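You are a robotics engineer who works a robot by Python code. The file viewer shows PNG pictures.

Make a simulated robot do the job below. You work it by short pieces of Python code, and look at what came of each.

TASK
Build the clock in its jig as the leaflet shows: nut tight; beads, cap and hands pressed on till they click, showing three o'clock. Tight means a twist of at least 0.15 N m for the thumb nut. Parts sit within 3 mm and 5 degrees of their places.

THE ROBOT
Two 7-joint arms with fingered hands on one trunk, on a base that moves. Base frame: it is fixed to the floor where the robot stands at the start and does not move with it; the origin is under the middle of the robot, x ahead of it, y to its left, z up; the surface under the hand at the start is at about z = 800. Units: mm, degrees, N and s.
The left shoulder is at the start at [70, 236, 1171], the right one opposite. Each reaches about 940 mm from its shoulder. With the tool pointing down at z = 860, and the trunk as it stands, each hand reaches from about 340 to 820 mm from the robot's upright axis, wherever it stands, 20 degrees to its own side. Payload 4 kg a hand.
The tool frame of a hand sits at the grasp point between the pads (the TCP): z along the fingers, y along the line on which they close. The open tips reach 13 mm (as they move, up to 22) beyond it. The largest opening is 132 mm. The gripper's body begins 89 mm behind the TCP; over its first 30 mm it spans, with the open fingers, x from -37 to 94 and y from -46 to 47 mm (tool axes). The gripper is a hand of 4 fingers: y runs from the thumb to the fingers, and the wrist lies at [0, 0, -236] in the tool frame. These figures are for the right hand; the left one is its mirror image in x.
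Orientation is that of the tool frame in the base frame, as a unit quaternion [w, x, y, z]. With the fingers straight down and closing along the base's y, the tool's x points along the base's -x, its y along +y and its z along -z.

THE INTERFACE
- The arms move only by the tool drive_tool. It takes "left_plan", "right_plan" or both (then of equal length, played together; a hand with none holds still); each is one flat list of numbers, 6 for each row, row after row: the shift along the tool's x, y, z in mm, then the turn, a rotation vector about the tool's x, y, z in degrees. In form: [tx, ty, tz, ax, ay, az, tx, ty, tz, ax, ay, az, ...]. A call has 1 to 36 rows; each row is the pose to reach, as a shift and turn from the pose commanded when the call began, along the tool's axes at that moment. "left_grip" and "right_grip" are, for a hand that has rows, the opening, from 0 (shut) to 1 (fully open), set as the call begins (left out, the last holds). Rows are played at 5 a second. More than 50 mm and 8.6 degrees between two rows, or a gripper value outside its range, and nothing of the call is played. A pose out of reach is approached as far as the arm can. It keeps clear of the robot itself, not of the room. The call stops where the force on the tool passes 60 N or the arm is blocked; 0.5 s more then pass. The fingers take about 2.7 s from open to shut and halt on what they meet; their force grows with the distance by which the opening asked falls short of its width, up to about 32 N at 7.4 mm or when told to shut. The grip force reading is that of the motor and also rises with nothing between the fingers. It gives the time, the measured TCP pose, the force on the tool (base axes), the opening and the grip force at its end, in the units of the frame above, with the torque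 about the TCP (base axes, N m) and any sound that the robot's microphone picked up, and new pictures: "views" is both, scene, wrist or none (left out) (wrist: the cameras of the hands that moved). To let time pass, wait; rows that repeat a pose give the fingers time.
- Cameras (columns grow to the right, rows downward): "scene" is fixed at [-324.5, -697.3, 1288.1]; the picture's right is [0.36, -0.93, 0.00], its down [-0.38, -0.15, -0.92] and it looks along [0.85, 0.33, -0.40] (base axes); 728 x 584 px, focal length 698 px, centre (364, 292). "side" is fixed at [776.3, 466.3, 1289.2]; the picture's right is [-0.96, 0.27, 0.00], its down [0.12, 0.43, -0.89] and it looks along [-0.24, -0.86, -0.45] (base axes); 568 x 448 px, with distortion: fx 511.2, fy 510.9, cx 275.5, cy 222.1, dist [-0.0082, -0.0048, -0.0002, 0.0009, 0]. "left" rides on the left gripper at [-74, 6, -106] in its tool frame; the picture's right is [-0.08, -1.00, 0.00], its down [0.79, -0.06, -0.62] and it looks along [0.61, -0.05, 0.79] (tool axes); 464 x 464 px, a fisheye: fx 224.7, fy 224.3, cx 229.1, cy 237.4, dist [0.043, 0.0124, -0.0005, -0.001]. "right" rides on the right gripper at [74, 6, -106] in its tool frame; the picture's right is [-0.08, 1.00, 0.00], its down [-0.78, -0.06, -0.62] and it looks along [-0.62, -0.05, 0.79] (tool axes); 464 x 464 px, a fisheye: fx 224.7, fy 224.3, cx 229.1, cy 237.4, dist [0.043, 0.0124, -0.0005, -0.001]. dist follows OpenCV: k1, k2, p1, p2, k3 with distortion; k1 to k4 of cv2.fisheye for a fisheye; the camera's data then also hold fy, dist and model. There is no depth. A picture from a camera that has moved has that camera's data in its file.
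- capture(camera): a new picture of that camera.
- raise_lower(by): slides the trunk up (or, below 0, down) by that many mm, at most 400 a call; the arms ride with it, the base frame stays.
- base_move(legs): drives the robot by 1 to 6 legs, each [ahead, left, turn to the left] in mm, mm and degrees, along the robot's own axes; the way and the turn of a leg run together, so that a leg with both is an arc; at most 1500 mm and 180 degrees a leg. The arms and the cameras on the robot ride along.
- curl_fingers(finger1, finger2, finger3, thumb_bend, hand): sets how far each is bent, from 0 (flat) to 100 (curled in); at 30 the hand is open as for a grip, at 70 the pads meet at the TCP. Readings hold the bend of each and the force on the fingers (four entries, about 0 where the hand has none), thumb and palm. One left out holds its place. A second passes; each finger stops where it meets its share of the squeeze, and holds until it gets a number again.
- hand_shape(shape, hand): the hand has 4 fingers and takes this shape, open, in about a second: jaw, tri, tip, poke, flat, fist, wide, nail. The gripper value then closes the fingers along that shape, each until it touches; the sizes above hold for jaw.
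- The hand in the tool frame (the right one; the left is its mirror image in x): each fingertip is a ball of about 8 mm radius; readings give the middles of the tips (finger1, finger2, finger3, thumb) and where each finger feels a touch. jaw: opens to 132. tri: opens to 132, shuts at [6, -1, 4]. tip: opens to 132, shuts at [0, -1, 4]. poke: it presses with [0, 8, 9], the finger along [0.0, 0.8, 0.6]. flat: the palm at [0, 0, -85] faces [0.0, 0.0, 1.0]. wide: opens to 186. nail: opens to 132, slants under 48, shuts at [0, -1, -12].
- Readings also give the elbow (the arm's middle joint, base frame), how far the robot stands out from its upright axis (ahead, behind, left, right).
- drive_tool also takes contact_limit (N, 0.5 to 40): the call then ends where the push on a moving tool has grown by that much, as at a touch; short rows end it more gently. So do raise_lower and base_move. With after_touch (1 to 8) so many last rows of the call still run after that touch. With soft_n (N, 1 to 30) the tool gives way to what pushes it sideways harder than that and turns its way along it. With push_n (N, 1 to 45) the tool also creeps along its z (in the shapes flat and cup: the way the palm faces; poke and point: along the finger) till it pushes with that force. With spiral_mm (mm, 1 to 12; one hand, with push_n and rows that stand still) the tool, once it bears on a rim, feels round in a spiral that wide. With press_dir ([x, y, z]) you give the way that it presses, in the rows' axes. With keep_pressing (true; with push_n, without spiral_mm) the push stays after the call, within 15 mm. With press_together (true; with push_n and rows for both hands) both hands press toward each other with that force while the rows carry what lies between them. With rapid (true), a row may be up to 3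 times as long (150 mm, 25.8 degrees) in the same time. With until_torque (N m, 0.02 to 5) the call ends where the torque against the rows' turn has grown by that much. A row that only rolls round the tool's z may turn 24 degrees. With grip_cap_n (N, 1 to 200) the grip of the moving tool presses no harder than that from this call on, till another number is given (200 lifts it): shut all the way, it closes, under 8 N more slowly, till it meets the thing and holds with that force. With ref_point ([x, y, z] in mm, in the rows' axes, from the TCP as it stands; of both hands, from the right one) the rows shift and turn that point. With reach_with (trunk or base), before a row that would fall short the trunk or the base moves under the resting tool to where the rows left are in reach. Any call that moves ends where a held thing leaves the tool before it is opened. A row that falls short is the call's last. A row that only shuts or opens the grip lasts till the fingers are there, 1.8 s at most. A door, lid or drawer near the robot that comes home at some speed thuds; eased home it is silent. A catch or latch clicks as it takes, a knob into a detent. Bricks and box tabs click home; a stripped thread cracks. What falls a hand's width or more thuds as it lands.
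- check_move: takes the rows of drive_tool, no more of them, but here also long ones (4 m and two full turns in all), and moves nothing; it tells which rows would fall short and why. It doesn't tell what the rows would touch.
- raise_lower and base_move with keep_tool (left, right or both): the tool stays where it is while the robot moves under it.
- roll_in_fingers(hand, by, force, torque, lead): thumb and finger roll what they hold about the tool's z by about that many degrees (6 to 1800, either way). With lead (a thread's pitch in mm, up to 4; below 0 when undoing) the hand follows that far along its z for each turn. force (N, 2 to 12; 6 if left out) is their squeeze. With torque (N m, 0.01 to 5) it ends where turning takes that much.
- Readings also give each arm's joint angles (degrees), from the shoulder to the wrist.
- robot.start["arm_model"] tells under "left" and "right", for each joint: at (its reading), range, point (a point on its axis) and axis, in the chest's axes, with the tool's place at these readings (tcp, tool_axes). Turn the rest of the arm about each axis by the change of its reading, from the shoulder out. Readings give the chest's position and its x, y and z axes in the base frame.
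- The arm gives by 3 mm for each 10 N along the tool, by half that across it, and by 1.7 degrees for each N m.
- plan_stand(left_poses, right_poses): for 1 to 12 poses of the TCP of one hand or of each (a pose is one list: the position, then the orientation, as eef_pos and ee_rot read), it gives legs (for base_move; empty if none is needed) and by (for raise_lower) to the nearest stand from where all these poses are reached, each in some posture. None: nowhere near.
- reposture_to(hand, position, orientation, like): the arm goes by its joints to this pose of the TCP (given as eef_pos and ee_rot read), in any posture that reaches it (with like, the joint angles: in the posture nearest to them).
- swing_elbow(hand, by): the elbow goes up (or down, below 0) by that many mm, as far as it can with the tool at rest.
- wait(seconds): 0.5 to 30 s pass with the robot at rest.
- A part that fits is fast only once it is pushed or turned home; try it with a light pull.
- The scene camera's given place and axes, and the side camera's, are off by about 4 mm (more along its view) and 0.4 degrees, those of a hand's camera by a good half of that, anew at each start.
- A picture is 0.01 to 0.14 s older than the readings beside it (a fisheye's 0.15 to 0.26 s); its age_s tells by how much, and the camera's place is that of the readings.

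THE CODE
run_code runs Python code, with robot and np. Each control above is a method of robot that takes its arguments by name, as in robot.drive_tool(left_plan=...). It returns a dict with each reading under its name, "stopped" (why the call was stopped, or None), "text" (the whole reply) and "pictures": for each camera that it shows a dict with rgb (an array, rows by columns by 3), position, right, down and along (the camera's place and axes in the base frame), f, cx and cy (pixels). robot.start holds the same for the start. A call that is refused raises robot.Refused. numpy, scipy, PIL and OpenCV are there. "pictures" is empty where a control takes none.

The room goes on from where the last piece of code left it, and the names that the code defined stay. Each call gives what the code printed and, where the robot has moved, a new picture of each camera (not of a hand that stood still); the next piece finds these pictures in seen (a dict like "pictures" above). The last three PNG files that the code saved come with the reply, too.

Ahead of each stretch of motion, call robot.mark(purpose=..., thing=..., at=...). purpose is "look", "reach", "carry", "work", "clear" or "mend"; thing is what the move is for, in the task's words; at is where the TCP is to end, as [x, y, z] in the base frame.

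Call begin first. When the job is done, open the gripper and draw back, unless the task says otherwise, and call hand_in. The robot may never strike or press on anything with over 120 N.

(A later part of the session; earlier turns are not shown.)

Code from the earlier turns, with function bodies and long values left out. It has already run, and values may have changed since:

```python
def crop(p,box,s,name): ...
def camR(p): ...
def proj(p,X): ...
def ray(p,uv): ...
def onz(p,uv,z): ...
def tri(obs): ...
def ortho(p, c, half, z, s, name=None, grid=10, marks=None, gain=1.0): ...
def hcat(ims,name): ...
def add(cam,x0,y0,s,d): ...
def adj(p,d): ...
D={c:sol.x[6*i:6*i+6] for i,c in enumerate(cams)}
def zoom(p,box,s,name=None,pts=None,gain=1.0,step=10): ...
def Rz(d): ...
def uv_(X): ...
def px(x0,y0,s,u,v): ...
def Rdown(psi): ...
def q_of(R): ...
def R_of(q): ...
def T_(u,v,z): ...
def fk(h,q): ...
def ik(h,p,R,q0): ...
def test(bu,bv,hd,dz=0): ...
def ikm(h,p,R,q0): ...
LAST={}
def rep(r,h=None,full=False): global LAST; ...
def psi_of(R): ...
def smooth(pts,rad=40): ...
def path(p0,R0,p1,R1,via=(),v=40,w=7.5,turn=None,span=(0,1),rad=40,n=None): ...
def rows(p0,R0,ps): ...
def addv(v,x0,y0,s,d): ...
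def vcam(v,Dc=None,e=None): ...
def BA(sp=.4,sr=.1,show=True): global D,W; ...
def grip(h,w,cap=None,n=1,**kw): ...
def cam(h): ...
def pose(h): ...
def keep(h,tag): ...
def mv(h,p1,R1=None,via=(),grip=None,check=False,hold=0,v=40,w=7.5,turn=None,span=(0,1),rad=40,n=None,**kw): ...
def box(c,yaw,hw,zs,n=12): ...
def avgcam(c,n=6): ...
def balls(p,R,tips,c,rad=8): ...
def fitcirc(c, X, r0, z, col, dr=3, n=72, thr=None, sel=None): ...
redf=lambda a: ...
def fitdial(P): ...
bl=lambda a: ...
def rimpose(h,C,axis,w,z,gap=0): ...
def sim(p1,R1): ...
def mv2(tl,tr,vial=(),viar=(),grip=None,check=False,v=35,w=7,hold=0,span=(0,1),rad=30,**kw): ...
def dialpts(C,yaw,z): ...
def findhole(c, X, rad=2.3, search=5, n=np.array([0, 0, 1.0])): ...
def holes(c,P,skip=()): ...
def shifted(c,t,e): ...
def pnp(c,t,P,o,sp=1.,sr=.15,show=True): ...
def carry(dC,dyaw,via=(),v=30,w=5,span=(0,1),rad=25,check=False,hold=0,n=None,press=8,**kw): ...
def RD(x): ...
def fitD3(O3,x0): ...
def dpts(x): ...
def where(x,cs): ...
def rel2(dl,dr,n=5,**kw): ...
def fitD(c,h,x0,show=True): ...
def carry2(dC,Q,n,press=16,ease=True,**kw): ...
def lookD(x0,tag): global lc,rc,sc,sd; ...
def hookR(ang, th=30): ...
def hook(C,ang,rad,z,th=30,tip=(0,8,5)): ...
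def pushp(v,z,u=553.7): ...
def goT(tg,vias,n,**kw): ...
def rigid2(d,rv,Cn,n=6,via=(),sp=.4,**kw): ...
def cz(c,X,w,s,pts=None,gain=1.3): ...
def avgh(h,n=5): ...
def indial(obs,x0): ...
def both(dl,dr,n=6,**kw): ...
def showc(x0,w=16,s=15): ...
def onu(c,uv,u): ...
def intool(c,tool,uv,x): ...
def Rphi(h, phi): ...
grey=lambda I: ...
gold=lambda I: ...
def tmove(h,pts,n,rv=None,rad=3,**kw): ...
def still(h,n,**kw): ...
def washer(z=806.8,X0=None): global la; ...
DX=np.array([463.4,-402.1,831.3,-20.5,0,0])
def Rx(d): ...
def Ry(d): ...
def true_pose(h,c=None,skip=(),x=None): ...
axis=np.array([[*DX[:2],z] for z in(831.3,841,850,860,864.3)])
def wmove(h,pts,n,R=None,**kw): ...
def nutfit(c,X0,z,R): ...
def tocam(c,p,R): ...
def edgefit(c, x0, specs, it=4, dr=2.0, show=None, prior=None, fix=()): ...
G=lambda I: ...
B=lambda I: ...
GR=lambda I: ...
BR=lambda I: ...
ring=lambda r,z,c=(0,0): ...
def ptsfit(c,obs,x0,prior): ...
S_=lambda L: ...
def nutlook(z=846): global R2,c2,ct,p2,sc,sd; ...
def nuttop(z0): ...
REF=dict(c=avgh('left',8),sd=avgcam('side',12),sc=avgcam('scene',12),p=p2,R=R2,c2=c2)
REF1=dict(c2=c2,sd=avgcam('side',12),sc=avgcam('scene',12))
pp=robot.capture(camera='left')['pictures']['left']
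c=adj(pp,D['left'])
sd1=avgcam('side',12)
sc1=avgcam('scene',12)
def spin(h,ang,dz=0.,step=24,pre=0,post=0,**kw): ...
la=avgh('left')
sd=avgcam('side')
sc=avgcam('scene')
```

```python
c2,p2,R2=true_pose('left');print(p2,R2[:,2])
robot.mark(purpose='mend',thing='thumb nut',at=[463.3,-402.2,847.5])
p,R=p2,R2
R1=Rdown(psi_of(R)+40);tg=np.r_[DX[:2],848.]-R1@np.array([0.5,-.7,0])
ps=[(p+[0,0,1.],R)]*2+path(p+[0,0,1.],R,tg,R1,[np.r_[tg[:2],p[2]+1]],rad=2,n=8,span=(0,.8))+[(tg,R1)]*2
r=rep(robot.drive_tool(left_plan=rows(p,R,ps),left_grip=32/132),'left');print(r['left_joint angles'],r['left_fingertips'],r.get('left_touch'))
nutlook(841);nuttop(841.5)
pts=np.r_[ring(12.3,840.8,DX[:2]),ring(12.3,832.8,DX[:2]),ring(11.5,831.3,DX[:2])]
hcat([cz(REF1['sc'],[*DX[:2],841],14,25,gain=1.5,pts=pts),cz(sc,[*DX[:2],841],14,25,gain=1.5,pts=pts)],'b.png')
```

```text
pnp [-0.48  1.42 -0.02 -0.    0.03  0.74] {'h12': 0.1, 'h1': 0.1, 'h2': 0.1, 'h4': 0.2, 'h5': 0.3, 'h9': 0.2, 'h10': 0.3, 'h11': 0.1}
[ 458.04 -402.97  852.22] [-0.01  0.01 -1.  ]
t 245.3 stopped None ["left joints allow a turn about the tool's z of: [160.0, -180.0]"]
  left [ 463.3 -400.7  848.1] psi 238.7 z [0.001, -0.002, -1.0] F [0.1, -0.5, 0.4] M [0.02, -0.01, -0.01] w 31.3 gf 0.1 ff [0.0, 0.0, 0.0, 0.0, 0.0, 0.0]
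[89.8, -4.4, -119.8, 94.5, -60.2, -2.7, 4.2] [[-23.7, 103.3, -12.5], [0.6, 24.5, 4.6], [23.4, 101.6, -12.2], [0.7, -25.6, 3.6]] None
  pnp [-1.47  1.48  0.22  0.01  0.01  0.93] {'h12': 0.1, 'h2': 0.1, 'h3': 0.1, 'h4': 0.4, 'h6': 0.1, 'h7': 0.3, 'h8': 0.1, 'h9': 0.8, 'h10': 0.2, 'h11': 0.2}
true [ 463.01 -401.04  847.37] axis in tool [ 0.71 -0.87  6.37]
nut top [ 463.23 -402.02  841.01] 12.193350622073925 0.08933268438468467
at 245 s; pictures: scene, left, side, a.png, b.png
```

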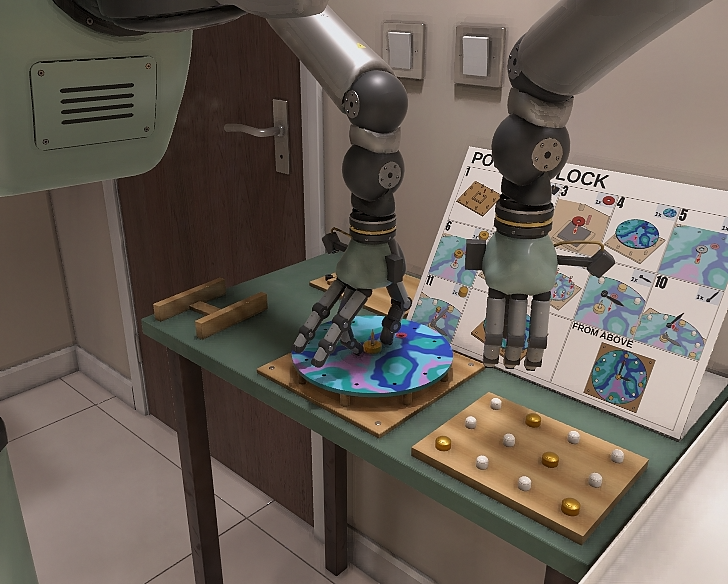

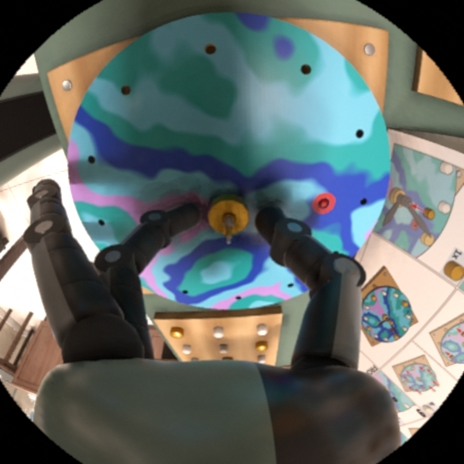

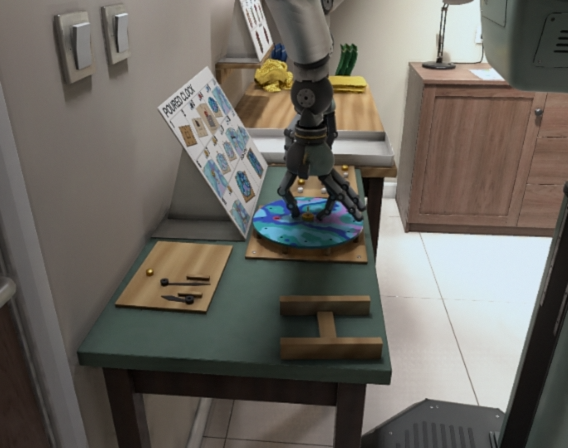

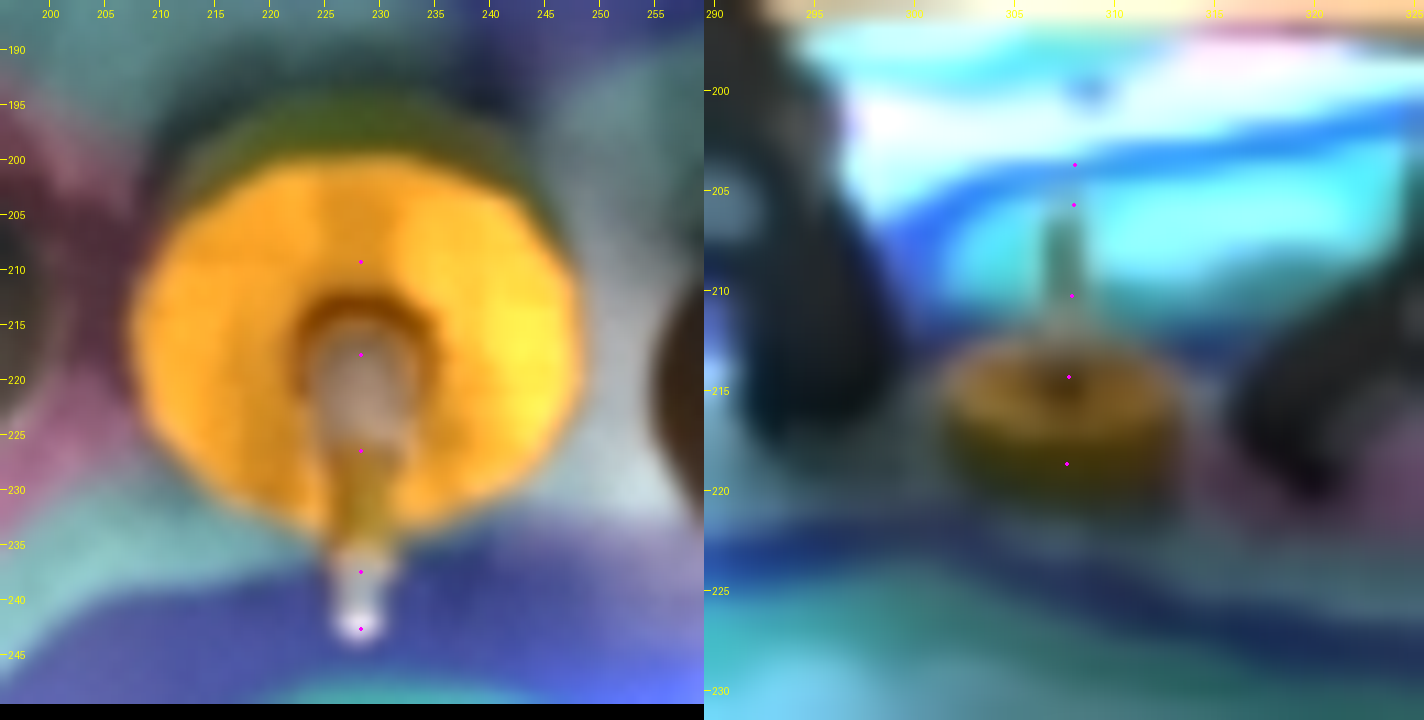

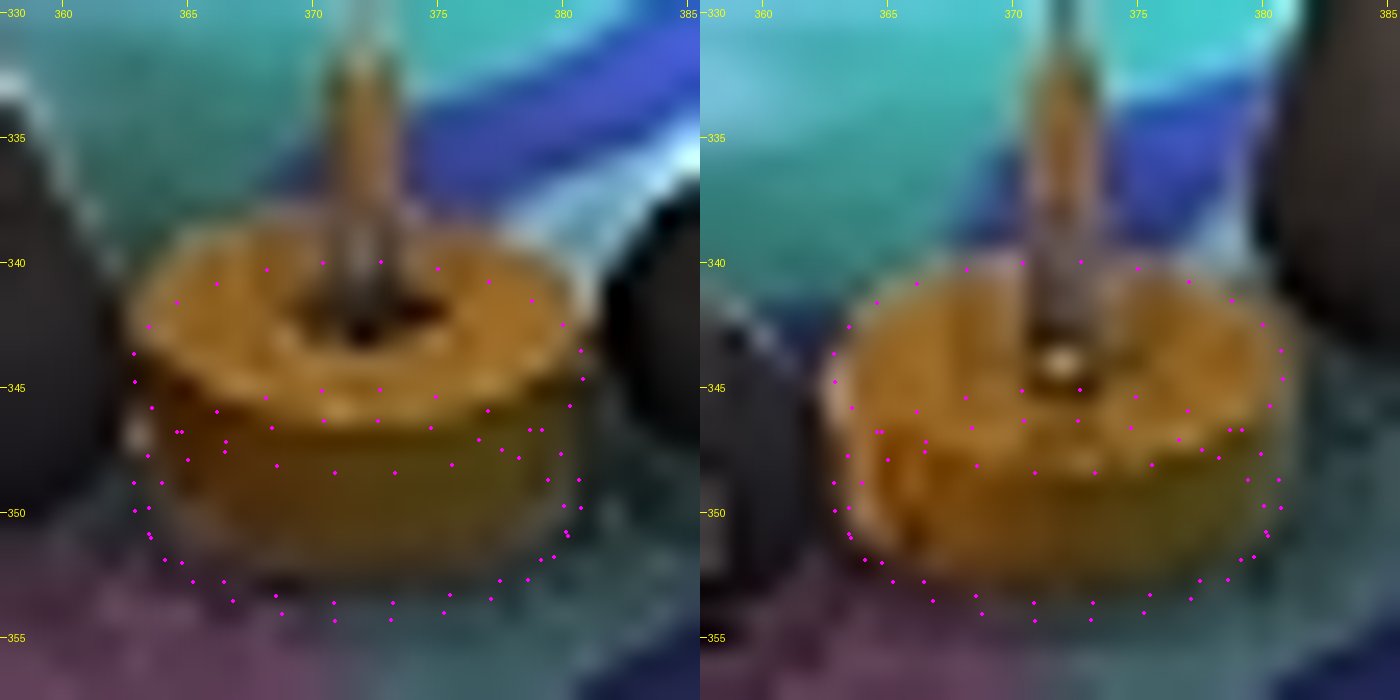

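```python
robot.mark(purpose='work',thing='thumb nut',at=[463.1,-401.3,846.])
r=still('left',3,push_n=4)
r=still('left',5,grip=0,grip_cap_n=20,push_n=8)
pl=[]
for k in range(1,31):pl+=[0,0,0,0,0,3.*k]
r=rep(robot.drive_tool(left_plan=pl,push_n=9,until_torque=0.25),'left');print(r['left_fingertips'],r.get('left_touch'),r['left_joint angles'])
la=avgh('left');sd=avgcam('side');sc=avgcam('scene')
hcat([zoom(la,(196,186,260,250),11,gain=2.2,step=5),cz(sc,[*DX[:2],843],18,20,pts=axis,gain=1.8)],'a.png')
```

```text
t 246.2 stopped None ["left joints allow a turn about the tool's z of: [160.0, -180.0]"]
  left [ 464.5 -401.8  846.9] psi 238.7 z [0.005, -0.002, -1.0] F [0.2, 0.3, 2.6] M [-0.04, -0.08, 0.01] w 31.5 gf 0.0 ff [0.0, 0.7, 0.0, 0.0, 2.9, 0.0]
   tips [[-23.7, 103.3, -12.5], [0.6, 24.5, 4.6], [23.4, 101.6, -12.2], [-0.1, -25.7, 4.3]] [None, [0.8, 23.4, 14.4], None, [-1.2, -28.5, 15.6]]
t 247.9 stopped None ["left joints allow a turn about the tool's z of: [160.0, -180.0]"]
  left [ 464.  -402.8  846.2] psi 238.7 z [0.007, -0.008, -1.0] F [2.0, -1.8, 5.4] M [-0.04, -0.11, 0.09] w 21.1 gf 20.3 ff [0.0, 17.1, 0.0, 0.0, 21.2, 0.1]
   tips [[-22.8, 96.7, -7.4], [0.5, 19.9, 4.2], [23.8, 96.1, -8.2], [0.0, -16.2, 3.0]] [None, [-1.7, 14.8, 3.8], None, [0.8, -11.2, 5.2]]
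t 255.5 stopped None ["left joints allow a turn about the tool's z of: [80.0, -270.0]"]
  left [ 474.5 -407.6  845. ] psi 149.5 z [0.018, -0.011, -1.0] F [16.2, -11.8, 9.4] M [-0.03, -0.02, 0.12] w 17.5 gf 20.4 ff [0.1, 13.4, 0.0, 0.0, 22.3, 0.0]
[[-23.4, 76.6, 4.0], [0.3, 11.0, 1.5], [23.4, 77.5, 2.5], [1.1, -10.6, 0.5]] [None, [3.7, 7.6, 3.7], None, [5.1, -7.3, 3.3]] [99.9, -11.9, -133.0, 95.5, -44.6, 4.3, -77.4]
at 256 s; pictures: scene, left, side, a.png
```

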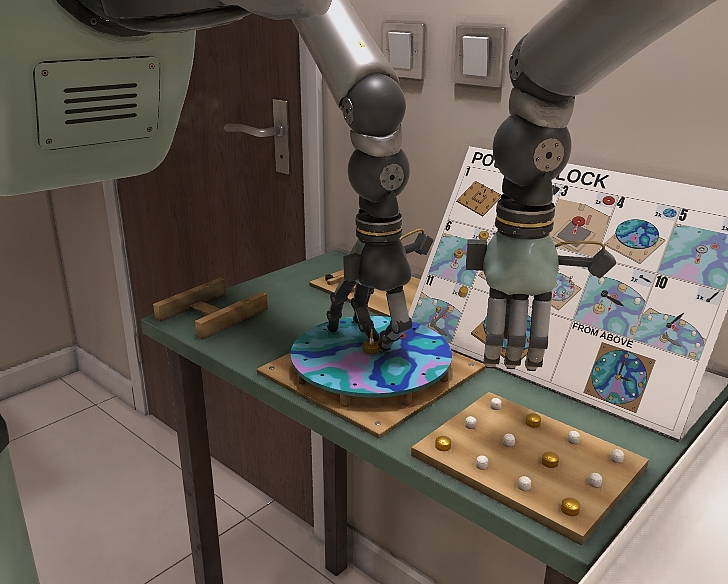

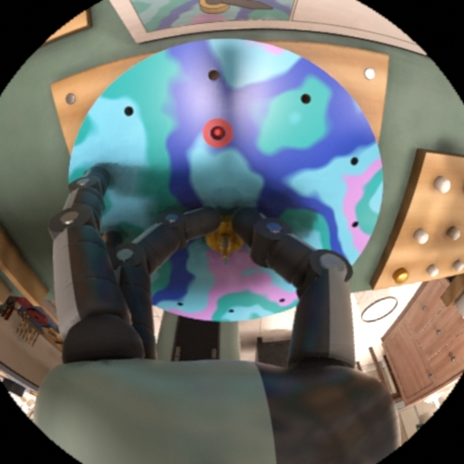

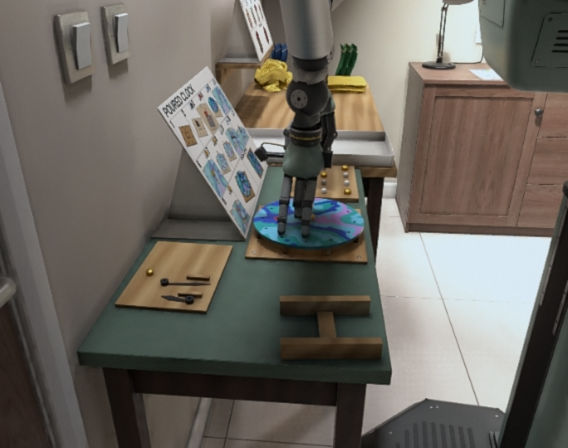

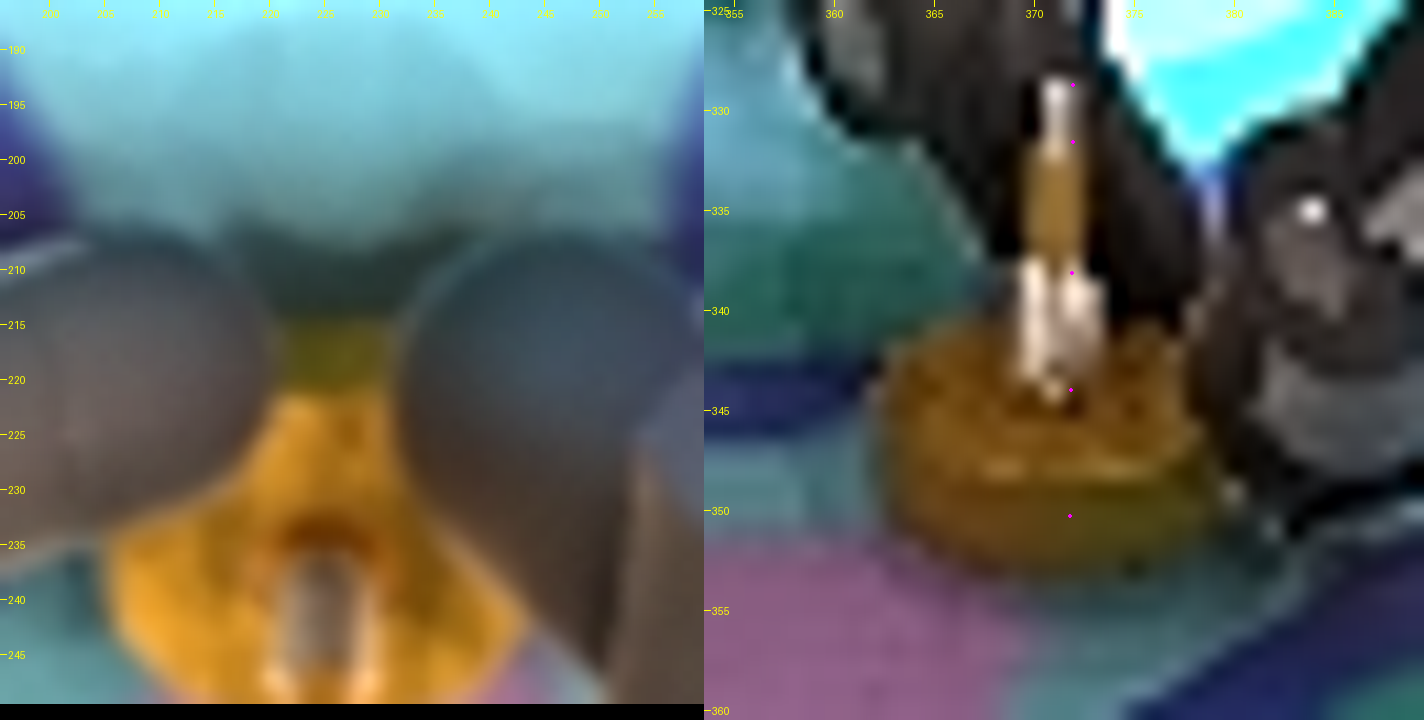

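```python
robot.mark(purpose='mend',thing='thumb nut',at=[463.3,-402.2,847.2])
r=tmove('left',[(0,0,-3.5)],4,grip=32)
r=still('left',1)
nutlook(841);nuttop(841)
res=lookD(DX.copy(),'n1')
print(LAST['left_joint angles'])
```

```text
t 258.9 stopped None ["left joints allow a turn about the tool's z of: [100.0, -270.0]"]
  left [ 464.3 -402.9  846.6] psi 148.7 z [0.0, -0.006, -1.0] F [-1.0, 1.2, 10.5] M [-0.03, 0.01, -0.01] w 31.8 gf 0.1 ff [0.1, 4.7, 0.0, 0.0, 6.2, 0.0]
   tips [[-22.3, 101.2, -11.6], [0.0, 23.1, 5.3], [22.3, 102.8, -11.6], [-0.3, -26.2, 4.2]] [None, [2.2, 21.7, 13.9], None, [2.4, -27.7, 13.8]]
t 259.4 stopped None ["left joints allow a turn about the tool's z of: [100.0, -270.0]"]
  left [ 464.4 -402.8  847.1] psi 148.7 z [0.0, -0.006, -1.0] F [1.0, 0.5, 11.0] M [0.06, 0.03, -0.02] w 31.4 gf 0.1 ff [0.0, 6.2, 0.1, 0.0, 5.2, 0.0]
   tips [[-22.3, 101.2, -11.6], [-0.4, 25.4, 5.7], [22.3, 102.8, -11.6], [-0.3, -26.2, 4.2]] [None, [1.7, 24.2, 14.6], None, [2.0, -29.3, 14.9]]
  pnp [ 0.53 -0.69  0.28 -0.    0.17  1.21] {'h12': 0.2, 'h1': 0.1, 'h2': 0.1, 'h3': 0.3, 'h5': 0.1, 'h6': 0.4, 'h7': 0.4, 'h9': 0.1, 'h10': 0.6, 'h11': 0.1}
true [ 465.12 -403.32  846.95] axis in tool [2.12 0.23 5.94]
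nut top [ 463.29 -402.33  840.59] 12.389472976515904 0.0858937708341303
  dial by left [ 462.88 -401.4   831.    -21.74    0.05   -0.29] in tool [ 2.21  0.24 15.65] yaw rel 189.56 11 res 0.80
  dial by right [ 463.64 -400.28  831.03  -21.96    0.33    0.3 ] in tool [-174.41 -123.08   74.44] yaw rel 54.06 5 res 0.11
  dial by scene [ 462.73 -401.35  831.75  -21.81    0.01    0.25]  10 res 0.14
  dial by side only []
[95.8, -8.4, -127.6, 95.5, -51.0, 1.7, -81.4]
at 259 s; pictures: scene, left, side, a.png
```

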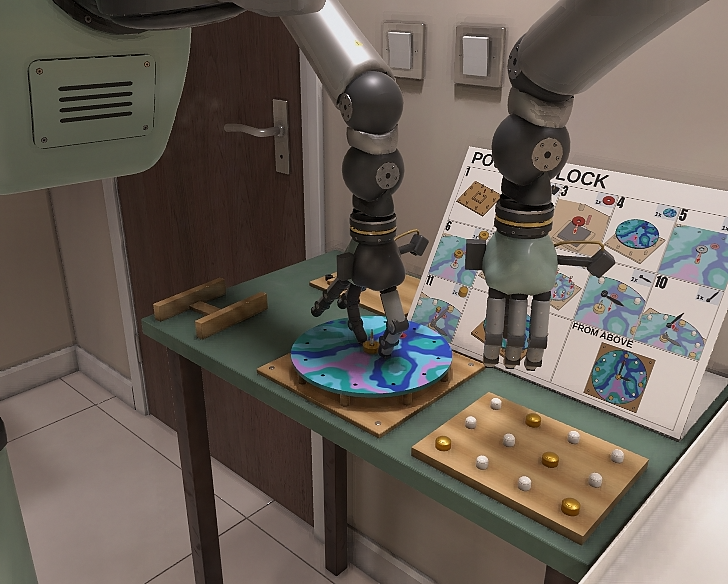

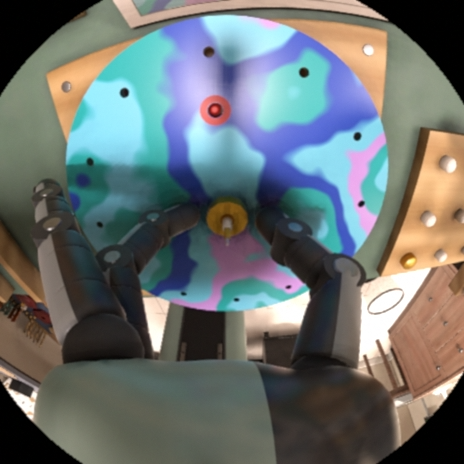

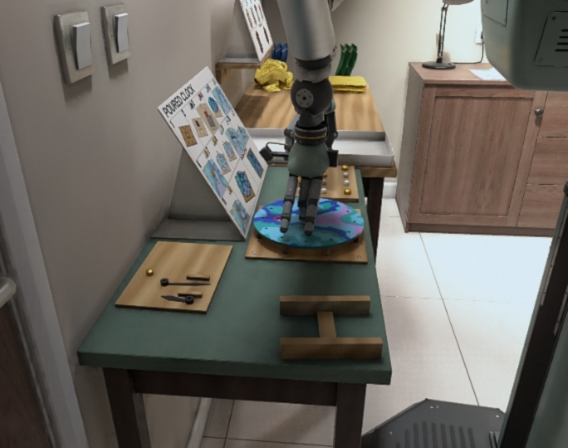

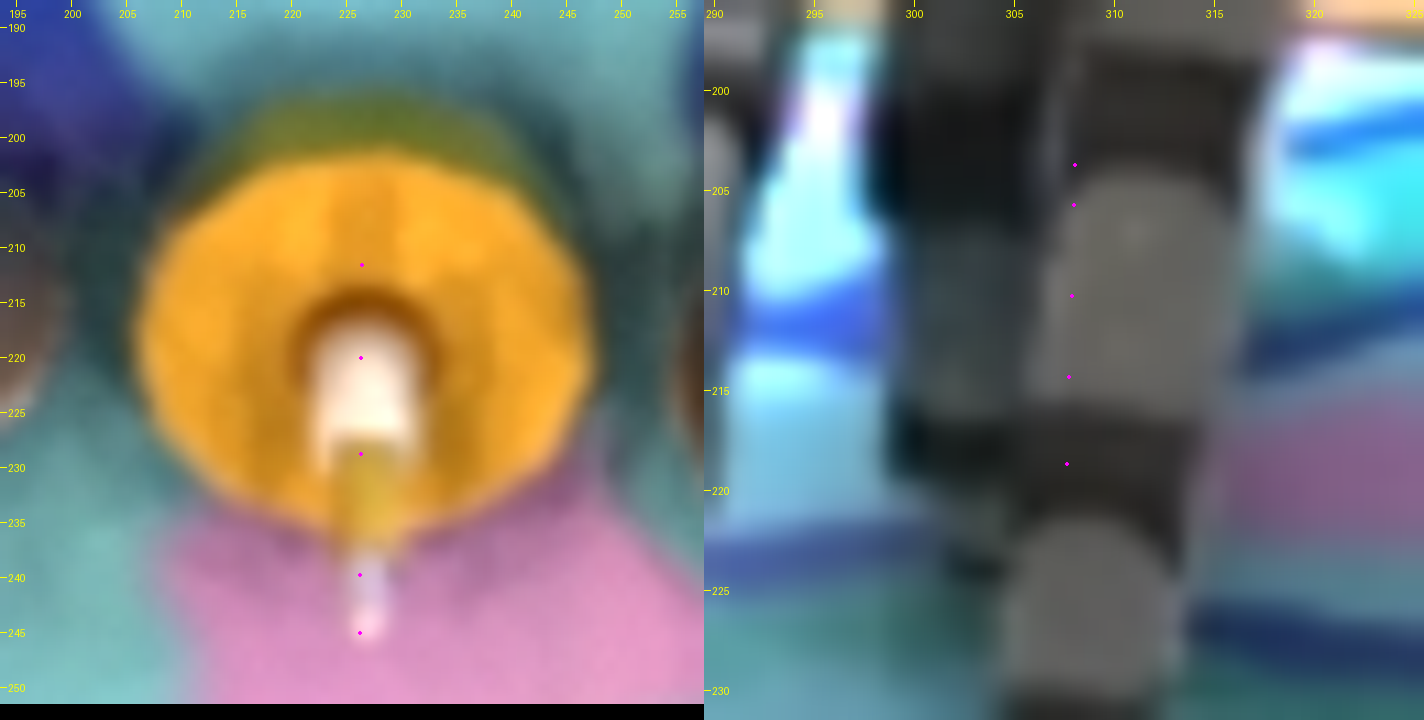

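```python
DX=np.array([462.9,-401.4,831.3,-21.8,0,0]);axis=np.array([[*DX[:2],z] for z in(831.3,841,850,860,864.3)])
r=tmove('left',[(0,0,-3),(1.2,1.0,-3.6)],4,rad=.3)
nutlook(841)
```

```text
t 260.7 stopped None ["left joints allow a turn about the tool's z of: [100.0, -270.0]"]
  left [ 463.4 -400.7  847. ] psi 148.7 z [0.003, -0.005, -1.0] F [0.7, -0.6, 2.6] M [0.03, -0.04, -0.04] w 32.4 gf 0.1 ff [0.0, 2.2, 0.0, 0.1, 0.0, 0.0]
   tips [[-22.3, 101.2, -11.6], [0.3, 24.8, 6.0], [22.3, 102.8, -11.6], [-0.3, -26.2, 4.2]] [None, [1.5, 25.4, 15.1], None, None]
  pnp [-0.66 -0.71  0.34 -0.05  0.05 -0.09] {'h12': 0.2, 'h1': 0.1, 'h2': 0.2, 'h3': 0.3, 'h5': 0.1, 'h6': 0.3, 'h7': 0.4, 'h9': 0.2, 'h10': 0.5, 'h11': 0.1}
true [ 464.2  -401.47  847.56] axis in tool [ 1.16 -0.61  6.56]
at 261 s; pictures: scene, side, a.png
```

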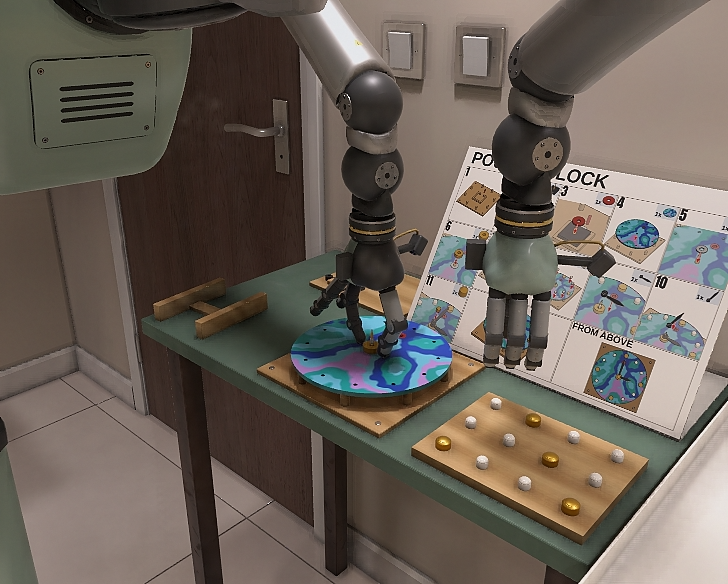

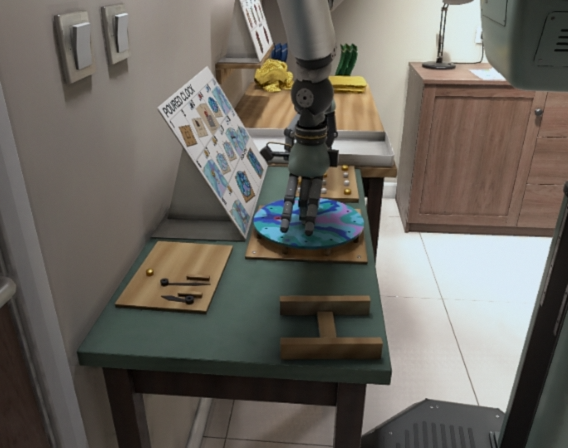

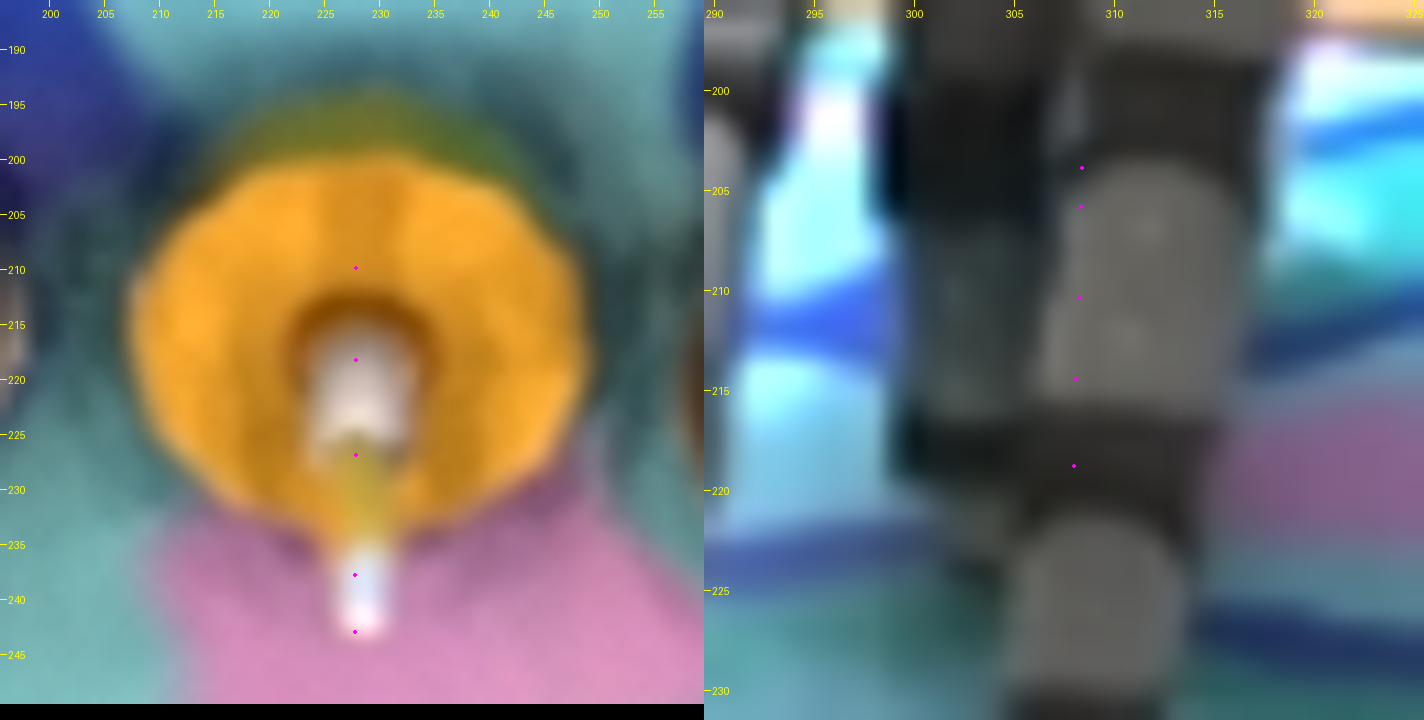

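```python
robot.mark(purpose='work',thing='thumb nut',at=[463.8,-401.3,847.3])
r=rep(robot.drive_tool(left_plan=[.4,0,0,0,0,0]*4,left_grip=16.5/132,grip_cap_n=24),'left');print(r['left_fingertips'],r.get('left_touch'));print(r['text'])
M0=r['left_moment'][2]
pl=[]
for k in range(1,9):pl+=[0,0,0,0,0,2.*k]
pl+=pl[-6:]*2
r=rep(robot.drive_tool(left_plan=pl,until_torque=float(max(0.08,0.25-M0))),'left');print(r['left_fingertips'],r.get('left_touch'),r['left_joint angles'])
la=avgh('left');sc=avgcam('scene')
hcat([zoom(la,(196,186,260,250),11,gain=2.2,step=5),cz(sc,[*DX[:2],843],18,20,pts=axis,gain=1.8)],'a.png')
```

```text
t 262.6 stopped None ["left joints allow a turn about the tool's z of: [100.0, -270.0]"]
  left [ 461.9 -399.4  850.4] psi 148.7 z [0.001, -0.002, -1.0] F [-0.2, 2.7, 10.0] M [-0.02, 0.04, 0.03] w 18.7 gf 12.5 ff [0.1, 12.8, 0.1, 0.1, 17.8, 0.1]
[[-22.5, 87.5, -1.2], [0.3, 11.0, 3.5], [23.3, 87.8, -1.1], [-0.7, -13.3, 1.7]] [None, [-2.2, 9.1, 10.6], None, [-1.0, -14.3, 10.0]]
t: 262.6
left_eef_pos: [461.9, -399.4, 850.4]
left_ee_rot: [0.001, 0.27, 0.963, -0.001]
left_ft_force: [-0.2, 2.7, 10.0]
left_mean force: [0.08, 3.31, 9.58]
left_moment: [-0.02, 0.04, 0.03]
left_grip_width: 18.7
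left_grasp_force: 12.5
left_shape: tip
left_bend: [17.0, 69.0, 16.0, 65.0]
left_finger forces: [0.1, 12.8, 0.1, 0.1, 17.8, 0.1]
left_fingertips: [[-22.5, 87.5, -1.2], [0.3, 11.0, 3.5], [23.3, 87.8, -1.1], [-0.7, -13.3, 1.7]]
left_touch: [-, [-2.2, 9.1, 10.6], -, [-1.0, -14.3, 10.0]]
left_joint angles: [96.2, -8.1, -127.3, 96.5, -51.4, 1.7, -80.8]
left_elbow: [572.4, -200.4, 1337.9]
right_eef_pos: [385.7, -597.7, 906.3]
right_ee_rot: [0.001, 0.788, -0.616, 0.002]
right_ft_force: [0.3, 0.3, -0.7]
right_mean force: [-0.02, -0.02, 0.31]
right_moment: [0.01, 0.01, -0.02]
right_grip_width: 62.7
right_grasp_force: 0.1
right_shape: fingers
right_bend: [70.0, 70.0, 70.0, 40.0]
right_finger forces: [0.1, 0.0, 0.0, 0.1, 0.1, 0.1]
right_fingertips: [[22.5, 7.8, 4.8], [0.4, 8.1, 5.5], [-22.8, 8.0, 5.3], [-0.3, -65.7, 2.9]]
right_joint angles: [99.6, 52.9, -123.1, 119.0, -64.8, -7.2, -68.3]
right_elbow: [171.8, -738.0, 1348.2]
left joints allow a turn about the tool's z of: [100.0, -270.0]
trunk travel left (down, up): [-800.0, 140.0]
robot x, y, heading: [133.4, -158.9, -27.0]
stands out: [504.0, 288.0, 299.0, 578.0]
chest position: [134.6, -161.4, 1321.8]
chest axes: [[0.8893, -0.4574, -0.0026], [0.4574, 0.8893, 0.0011], [0.0018, -0.0022, 1.0]]
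t 265.1 stopped None ["left joints allow a turn about the tool's z of: [90.0, -280.0]"]
  left [ 464.1 -398.6  852.7] psi 133.1 z [0.009, 0.0, -1.0] F [1.4, 1.8, 11.3] M [0.0, -0.01, 0.11] w 19.7 gf 13.5 ff [0.1, 14.1, 0.0, 0.0, 12.2, 0.0]
[[-22.9, 79.2, 3.1], [0.7, 12.3, 1.8], [22.7, 77.3, 3.9], [-0.5, -13.8, 0.9]] [None, [0.5, 9.2, 9.6], None, [-1.8, -14.6, 10.0]] [95.5, -8.1, -127.1, 95.9, -52.1, 1.2, -96.9]
at 265 s; pictures: scene, left, side, a.png
```

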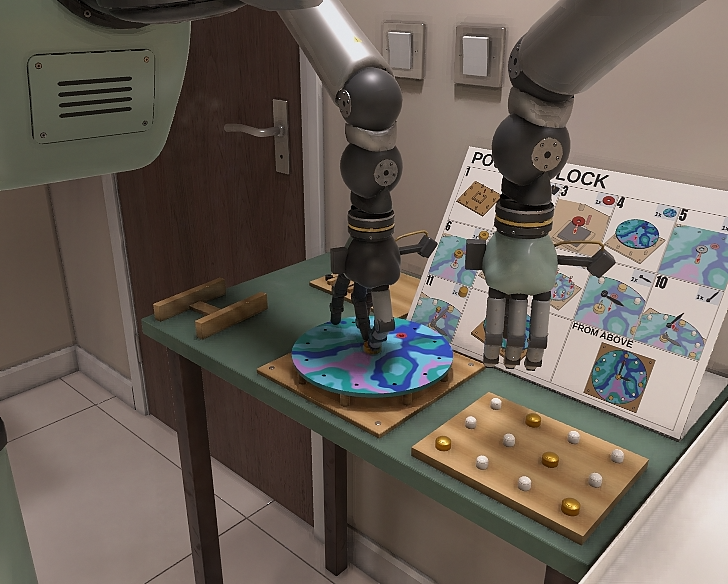

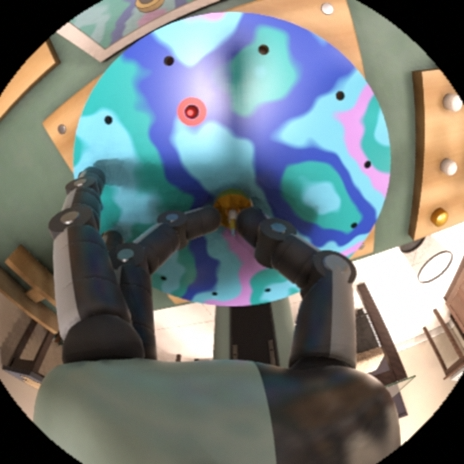

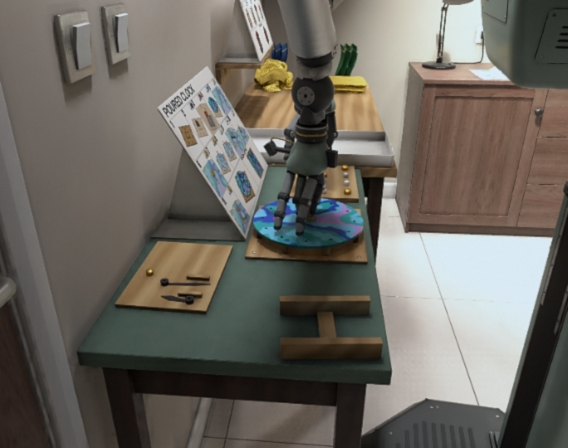

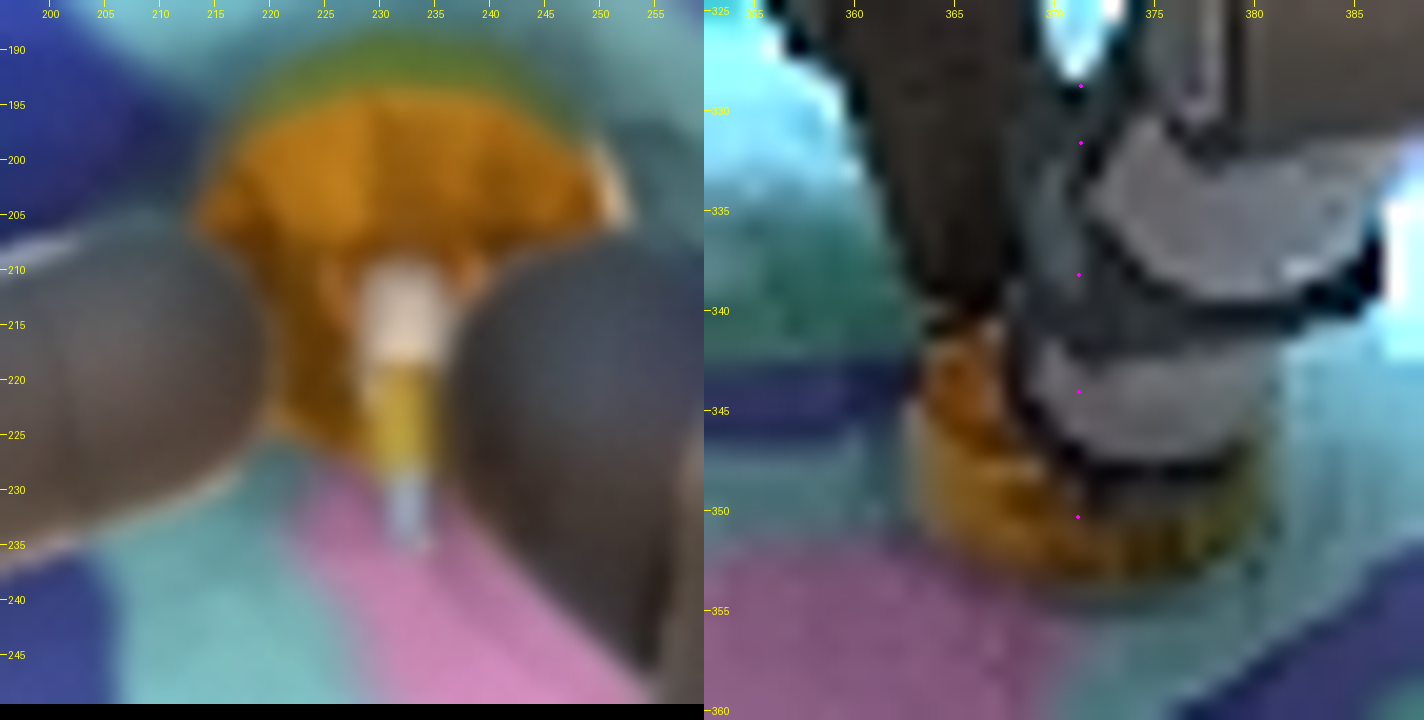

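```python
r=rep(robot.drive_tool(left_plan=[0,0,1.0,0,0,0]*3,left_grip=11.5/132,grip_cap_n=32),'left');print(r['left_fingertips'],r.get('left_touch'))
la=avgh('left');sc=avgcam('scene')
hcat([zoom(la,(196,180,260,244),11,gain=2.2,step=5),cz(sc,[*DX[:2],843],18,20,pts=axis,gain=1.8)],'a.png')
```

```text
t 265.9 stopped None ["left joints allow a turn about the tool's z of: [80.0, -280.0]"]
  left [ 464.2 -398.5  852.6] psi 133.0 z [0.01, -0.002, -1.0] F [1.2, 3.0, 12.3] M [-0.02, 0.0, 0.1] w 19.4 gf 32.2 ff [0.0, 28.7, 0.1, 0.0, 26.6, 0.1]
[[-23.0, 79.6, 4.1], [-0.1, 11.8, 1.6], [23.3, 78.8, 4.0], [-0.5, -13.8, 0.9]] [None, [0.4, 9.0, 9.8], None, [-2.5, -15.4, 11.0]]
at 266 s; pictures: scene, side, a.png
```

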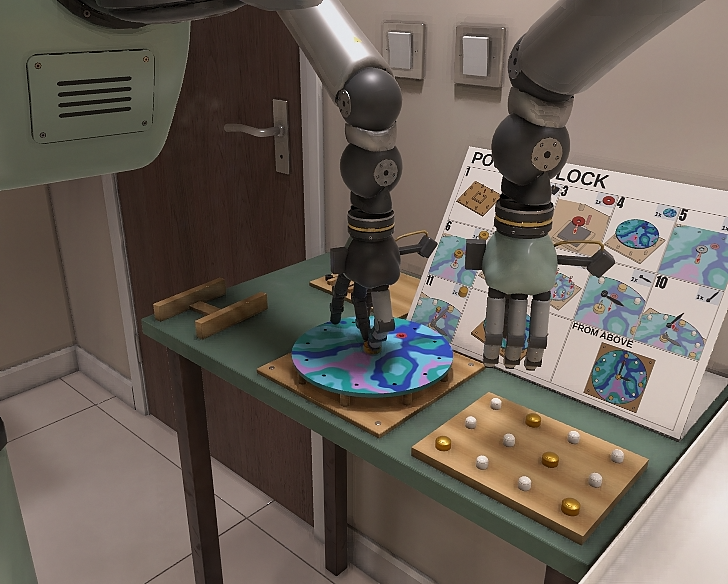

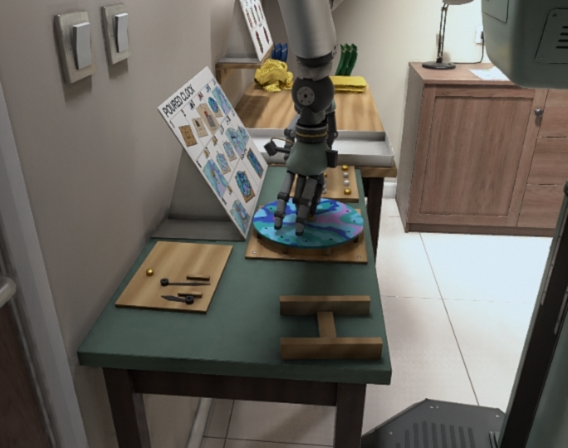

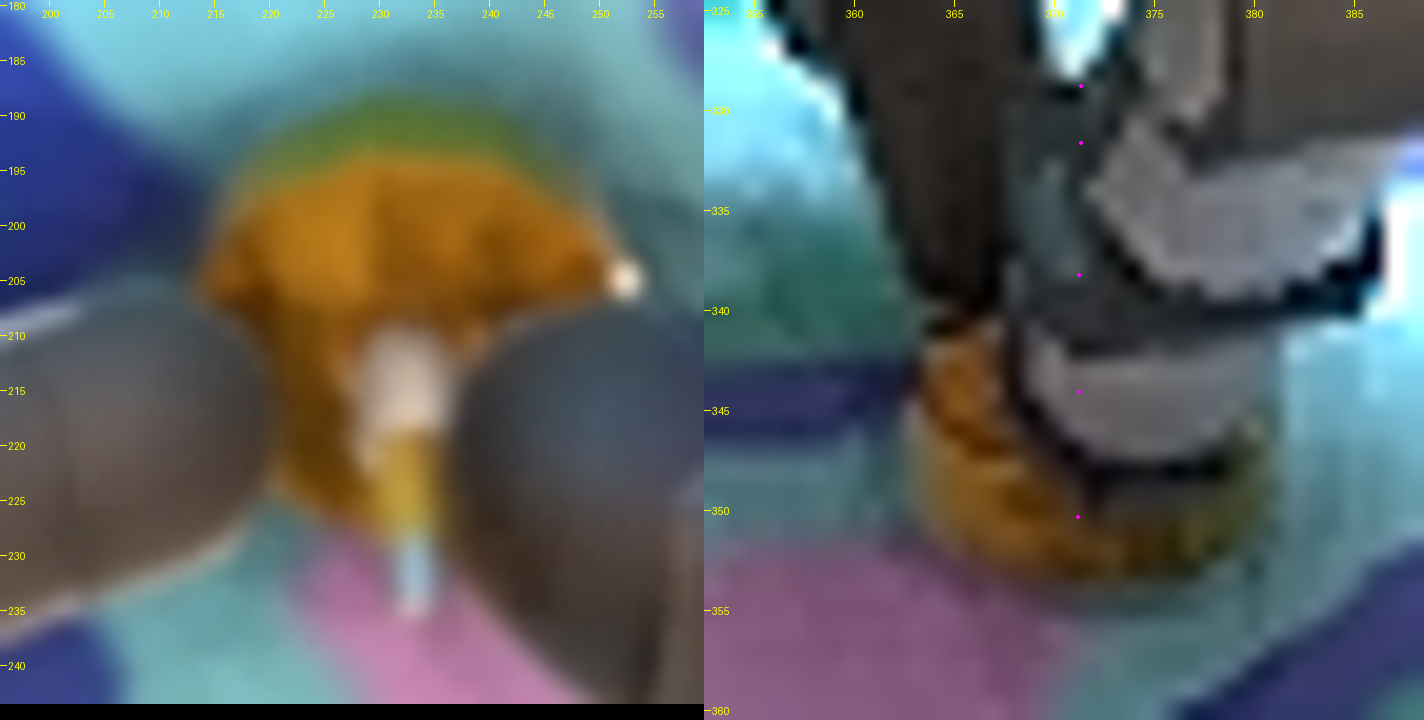

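```python
la0=la
pl=[]
for k in range(1,11):pl+=[0,0,0,0,0,1.5*k]
pl+=pl[-6:]*2
r=rep(robot.drive_tool(left_plan=pl,until_torque=0.16),'left');print(r['left_fingertips'],r.get('left_touch'),r['left_joint angles'])
la=avgh('left');sc=avgcam('scene')
hcat([zoom(la0,(196,180,260,244),11,gain=2.2,step=5),zoom(la,(196,180,260,244),11,gain=2.2,step=5)],'a.png')
cz(sc,[*DX[:2],843],18,20,pts=axis,gain=1.8).save('b.png')
```

```text
t 270.8 stopped None ["left joints allow a turn about the tool's z of: [70.0, -300.0]"]
  left [ 463.5 -398.1  852.2] psi 118.7 z [0.005, 0.001, -1.0] F [0.2, 2.8, 12.7] M [-0.01, 0.02, 0.24] w 19.2 gf 31.9 ff [0.1, 28.1, 0.0, 0.1, 29.6, 0.0]
[[-23.2, 78.1, 3.8], [-0.1, 11.8, 1.6], [23.6, 78.4, 4.6], [0.0, -13.1, 0.9]] [None, [2.2, 9.2, 9.8], None, [-1.1, -14.9, 10.4]] [95.6, -8.2, -127.1, 95.6, -52.1, 1.6, -111.5]
at 271 s; pictures: scene, left, side, a.png, b.png
```

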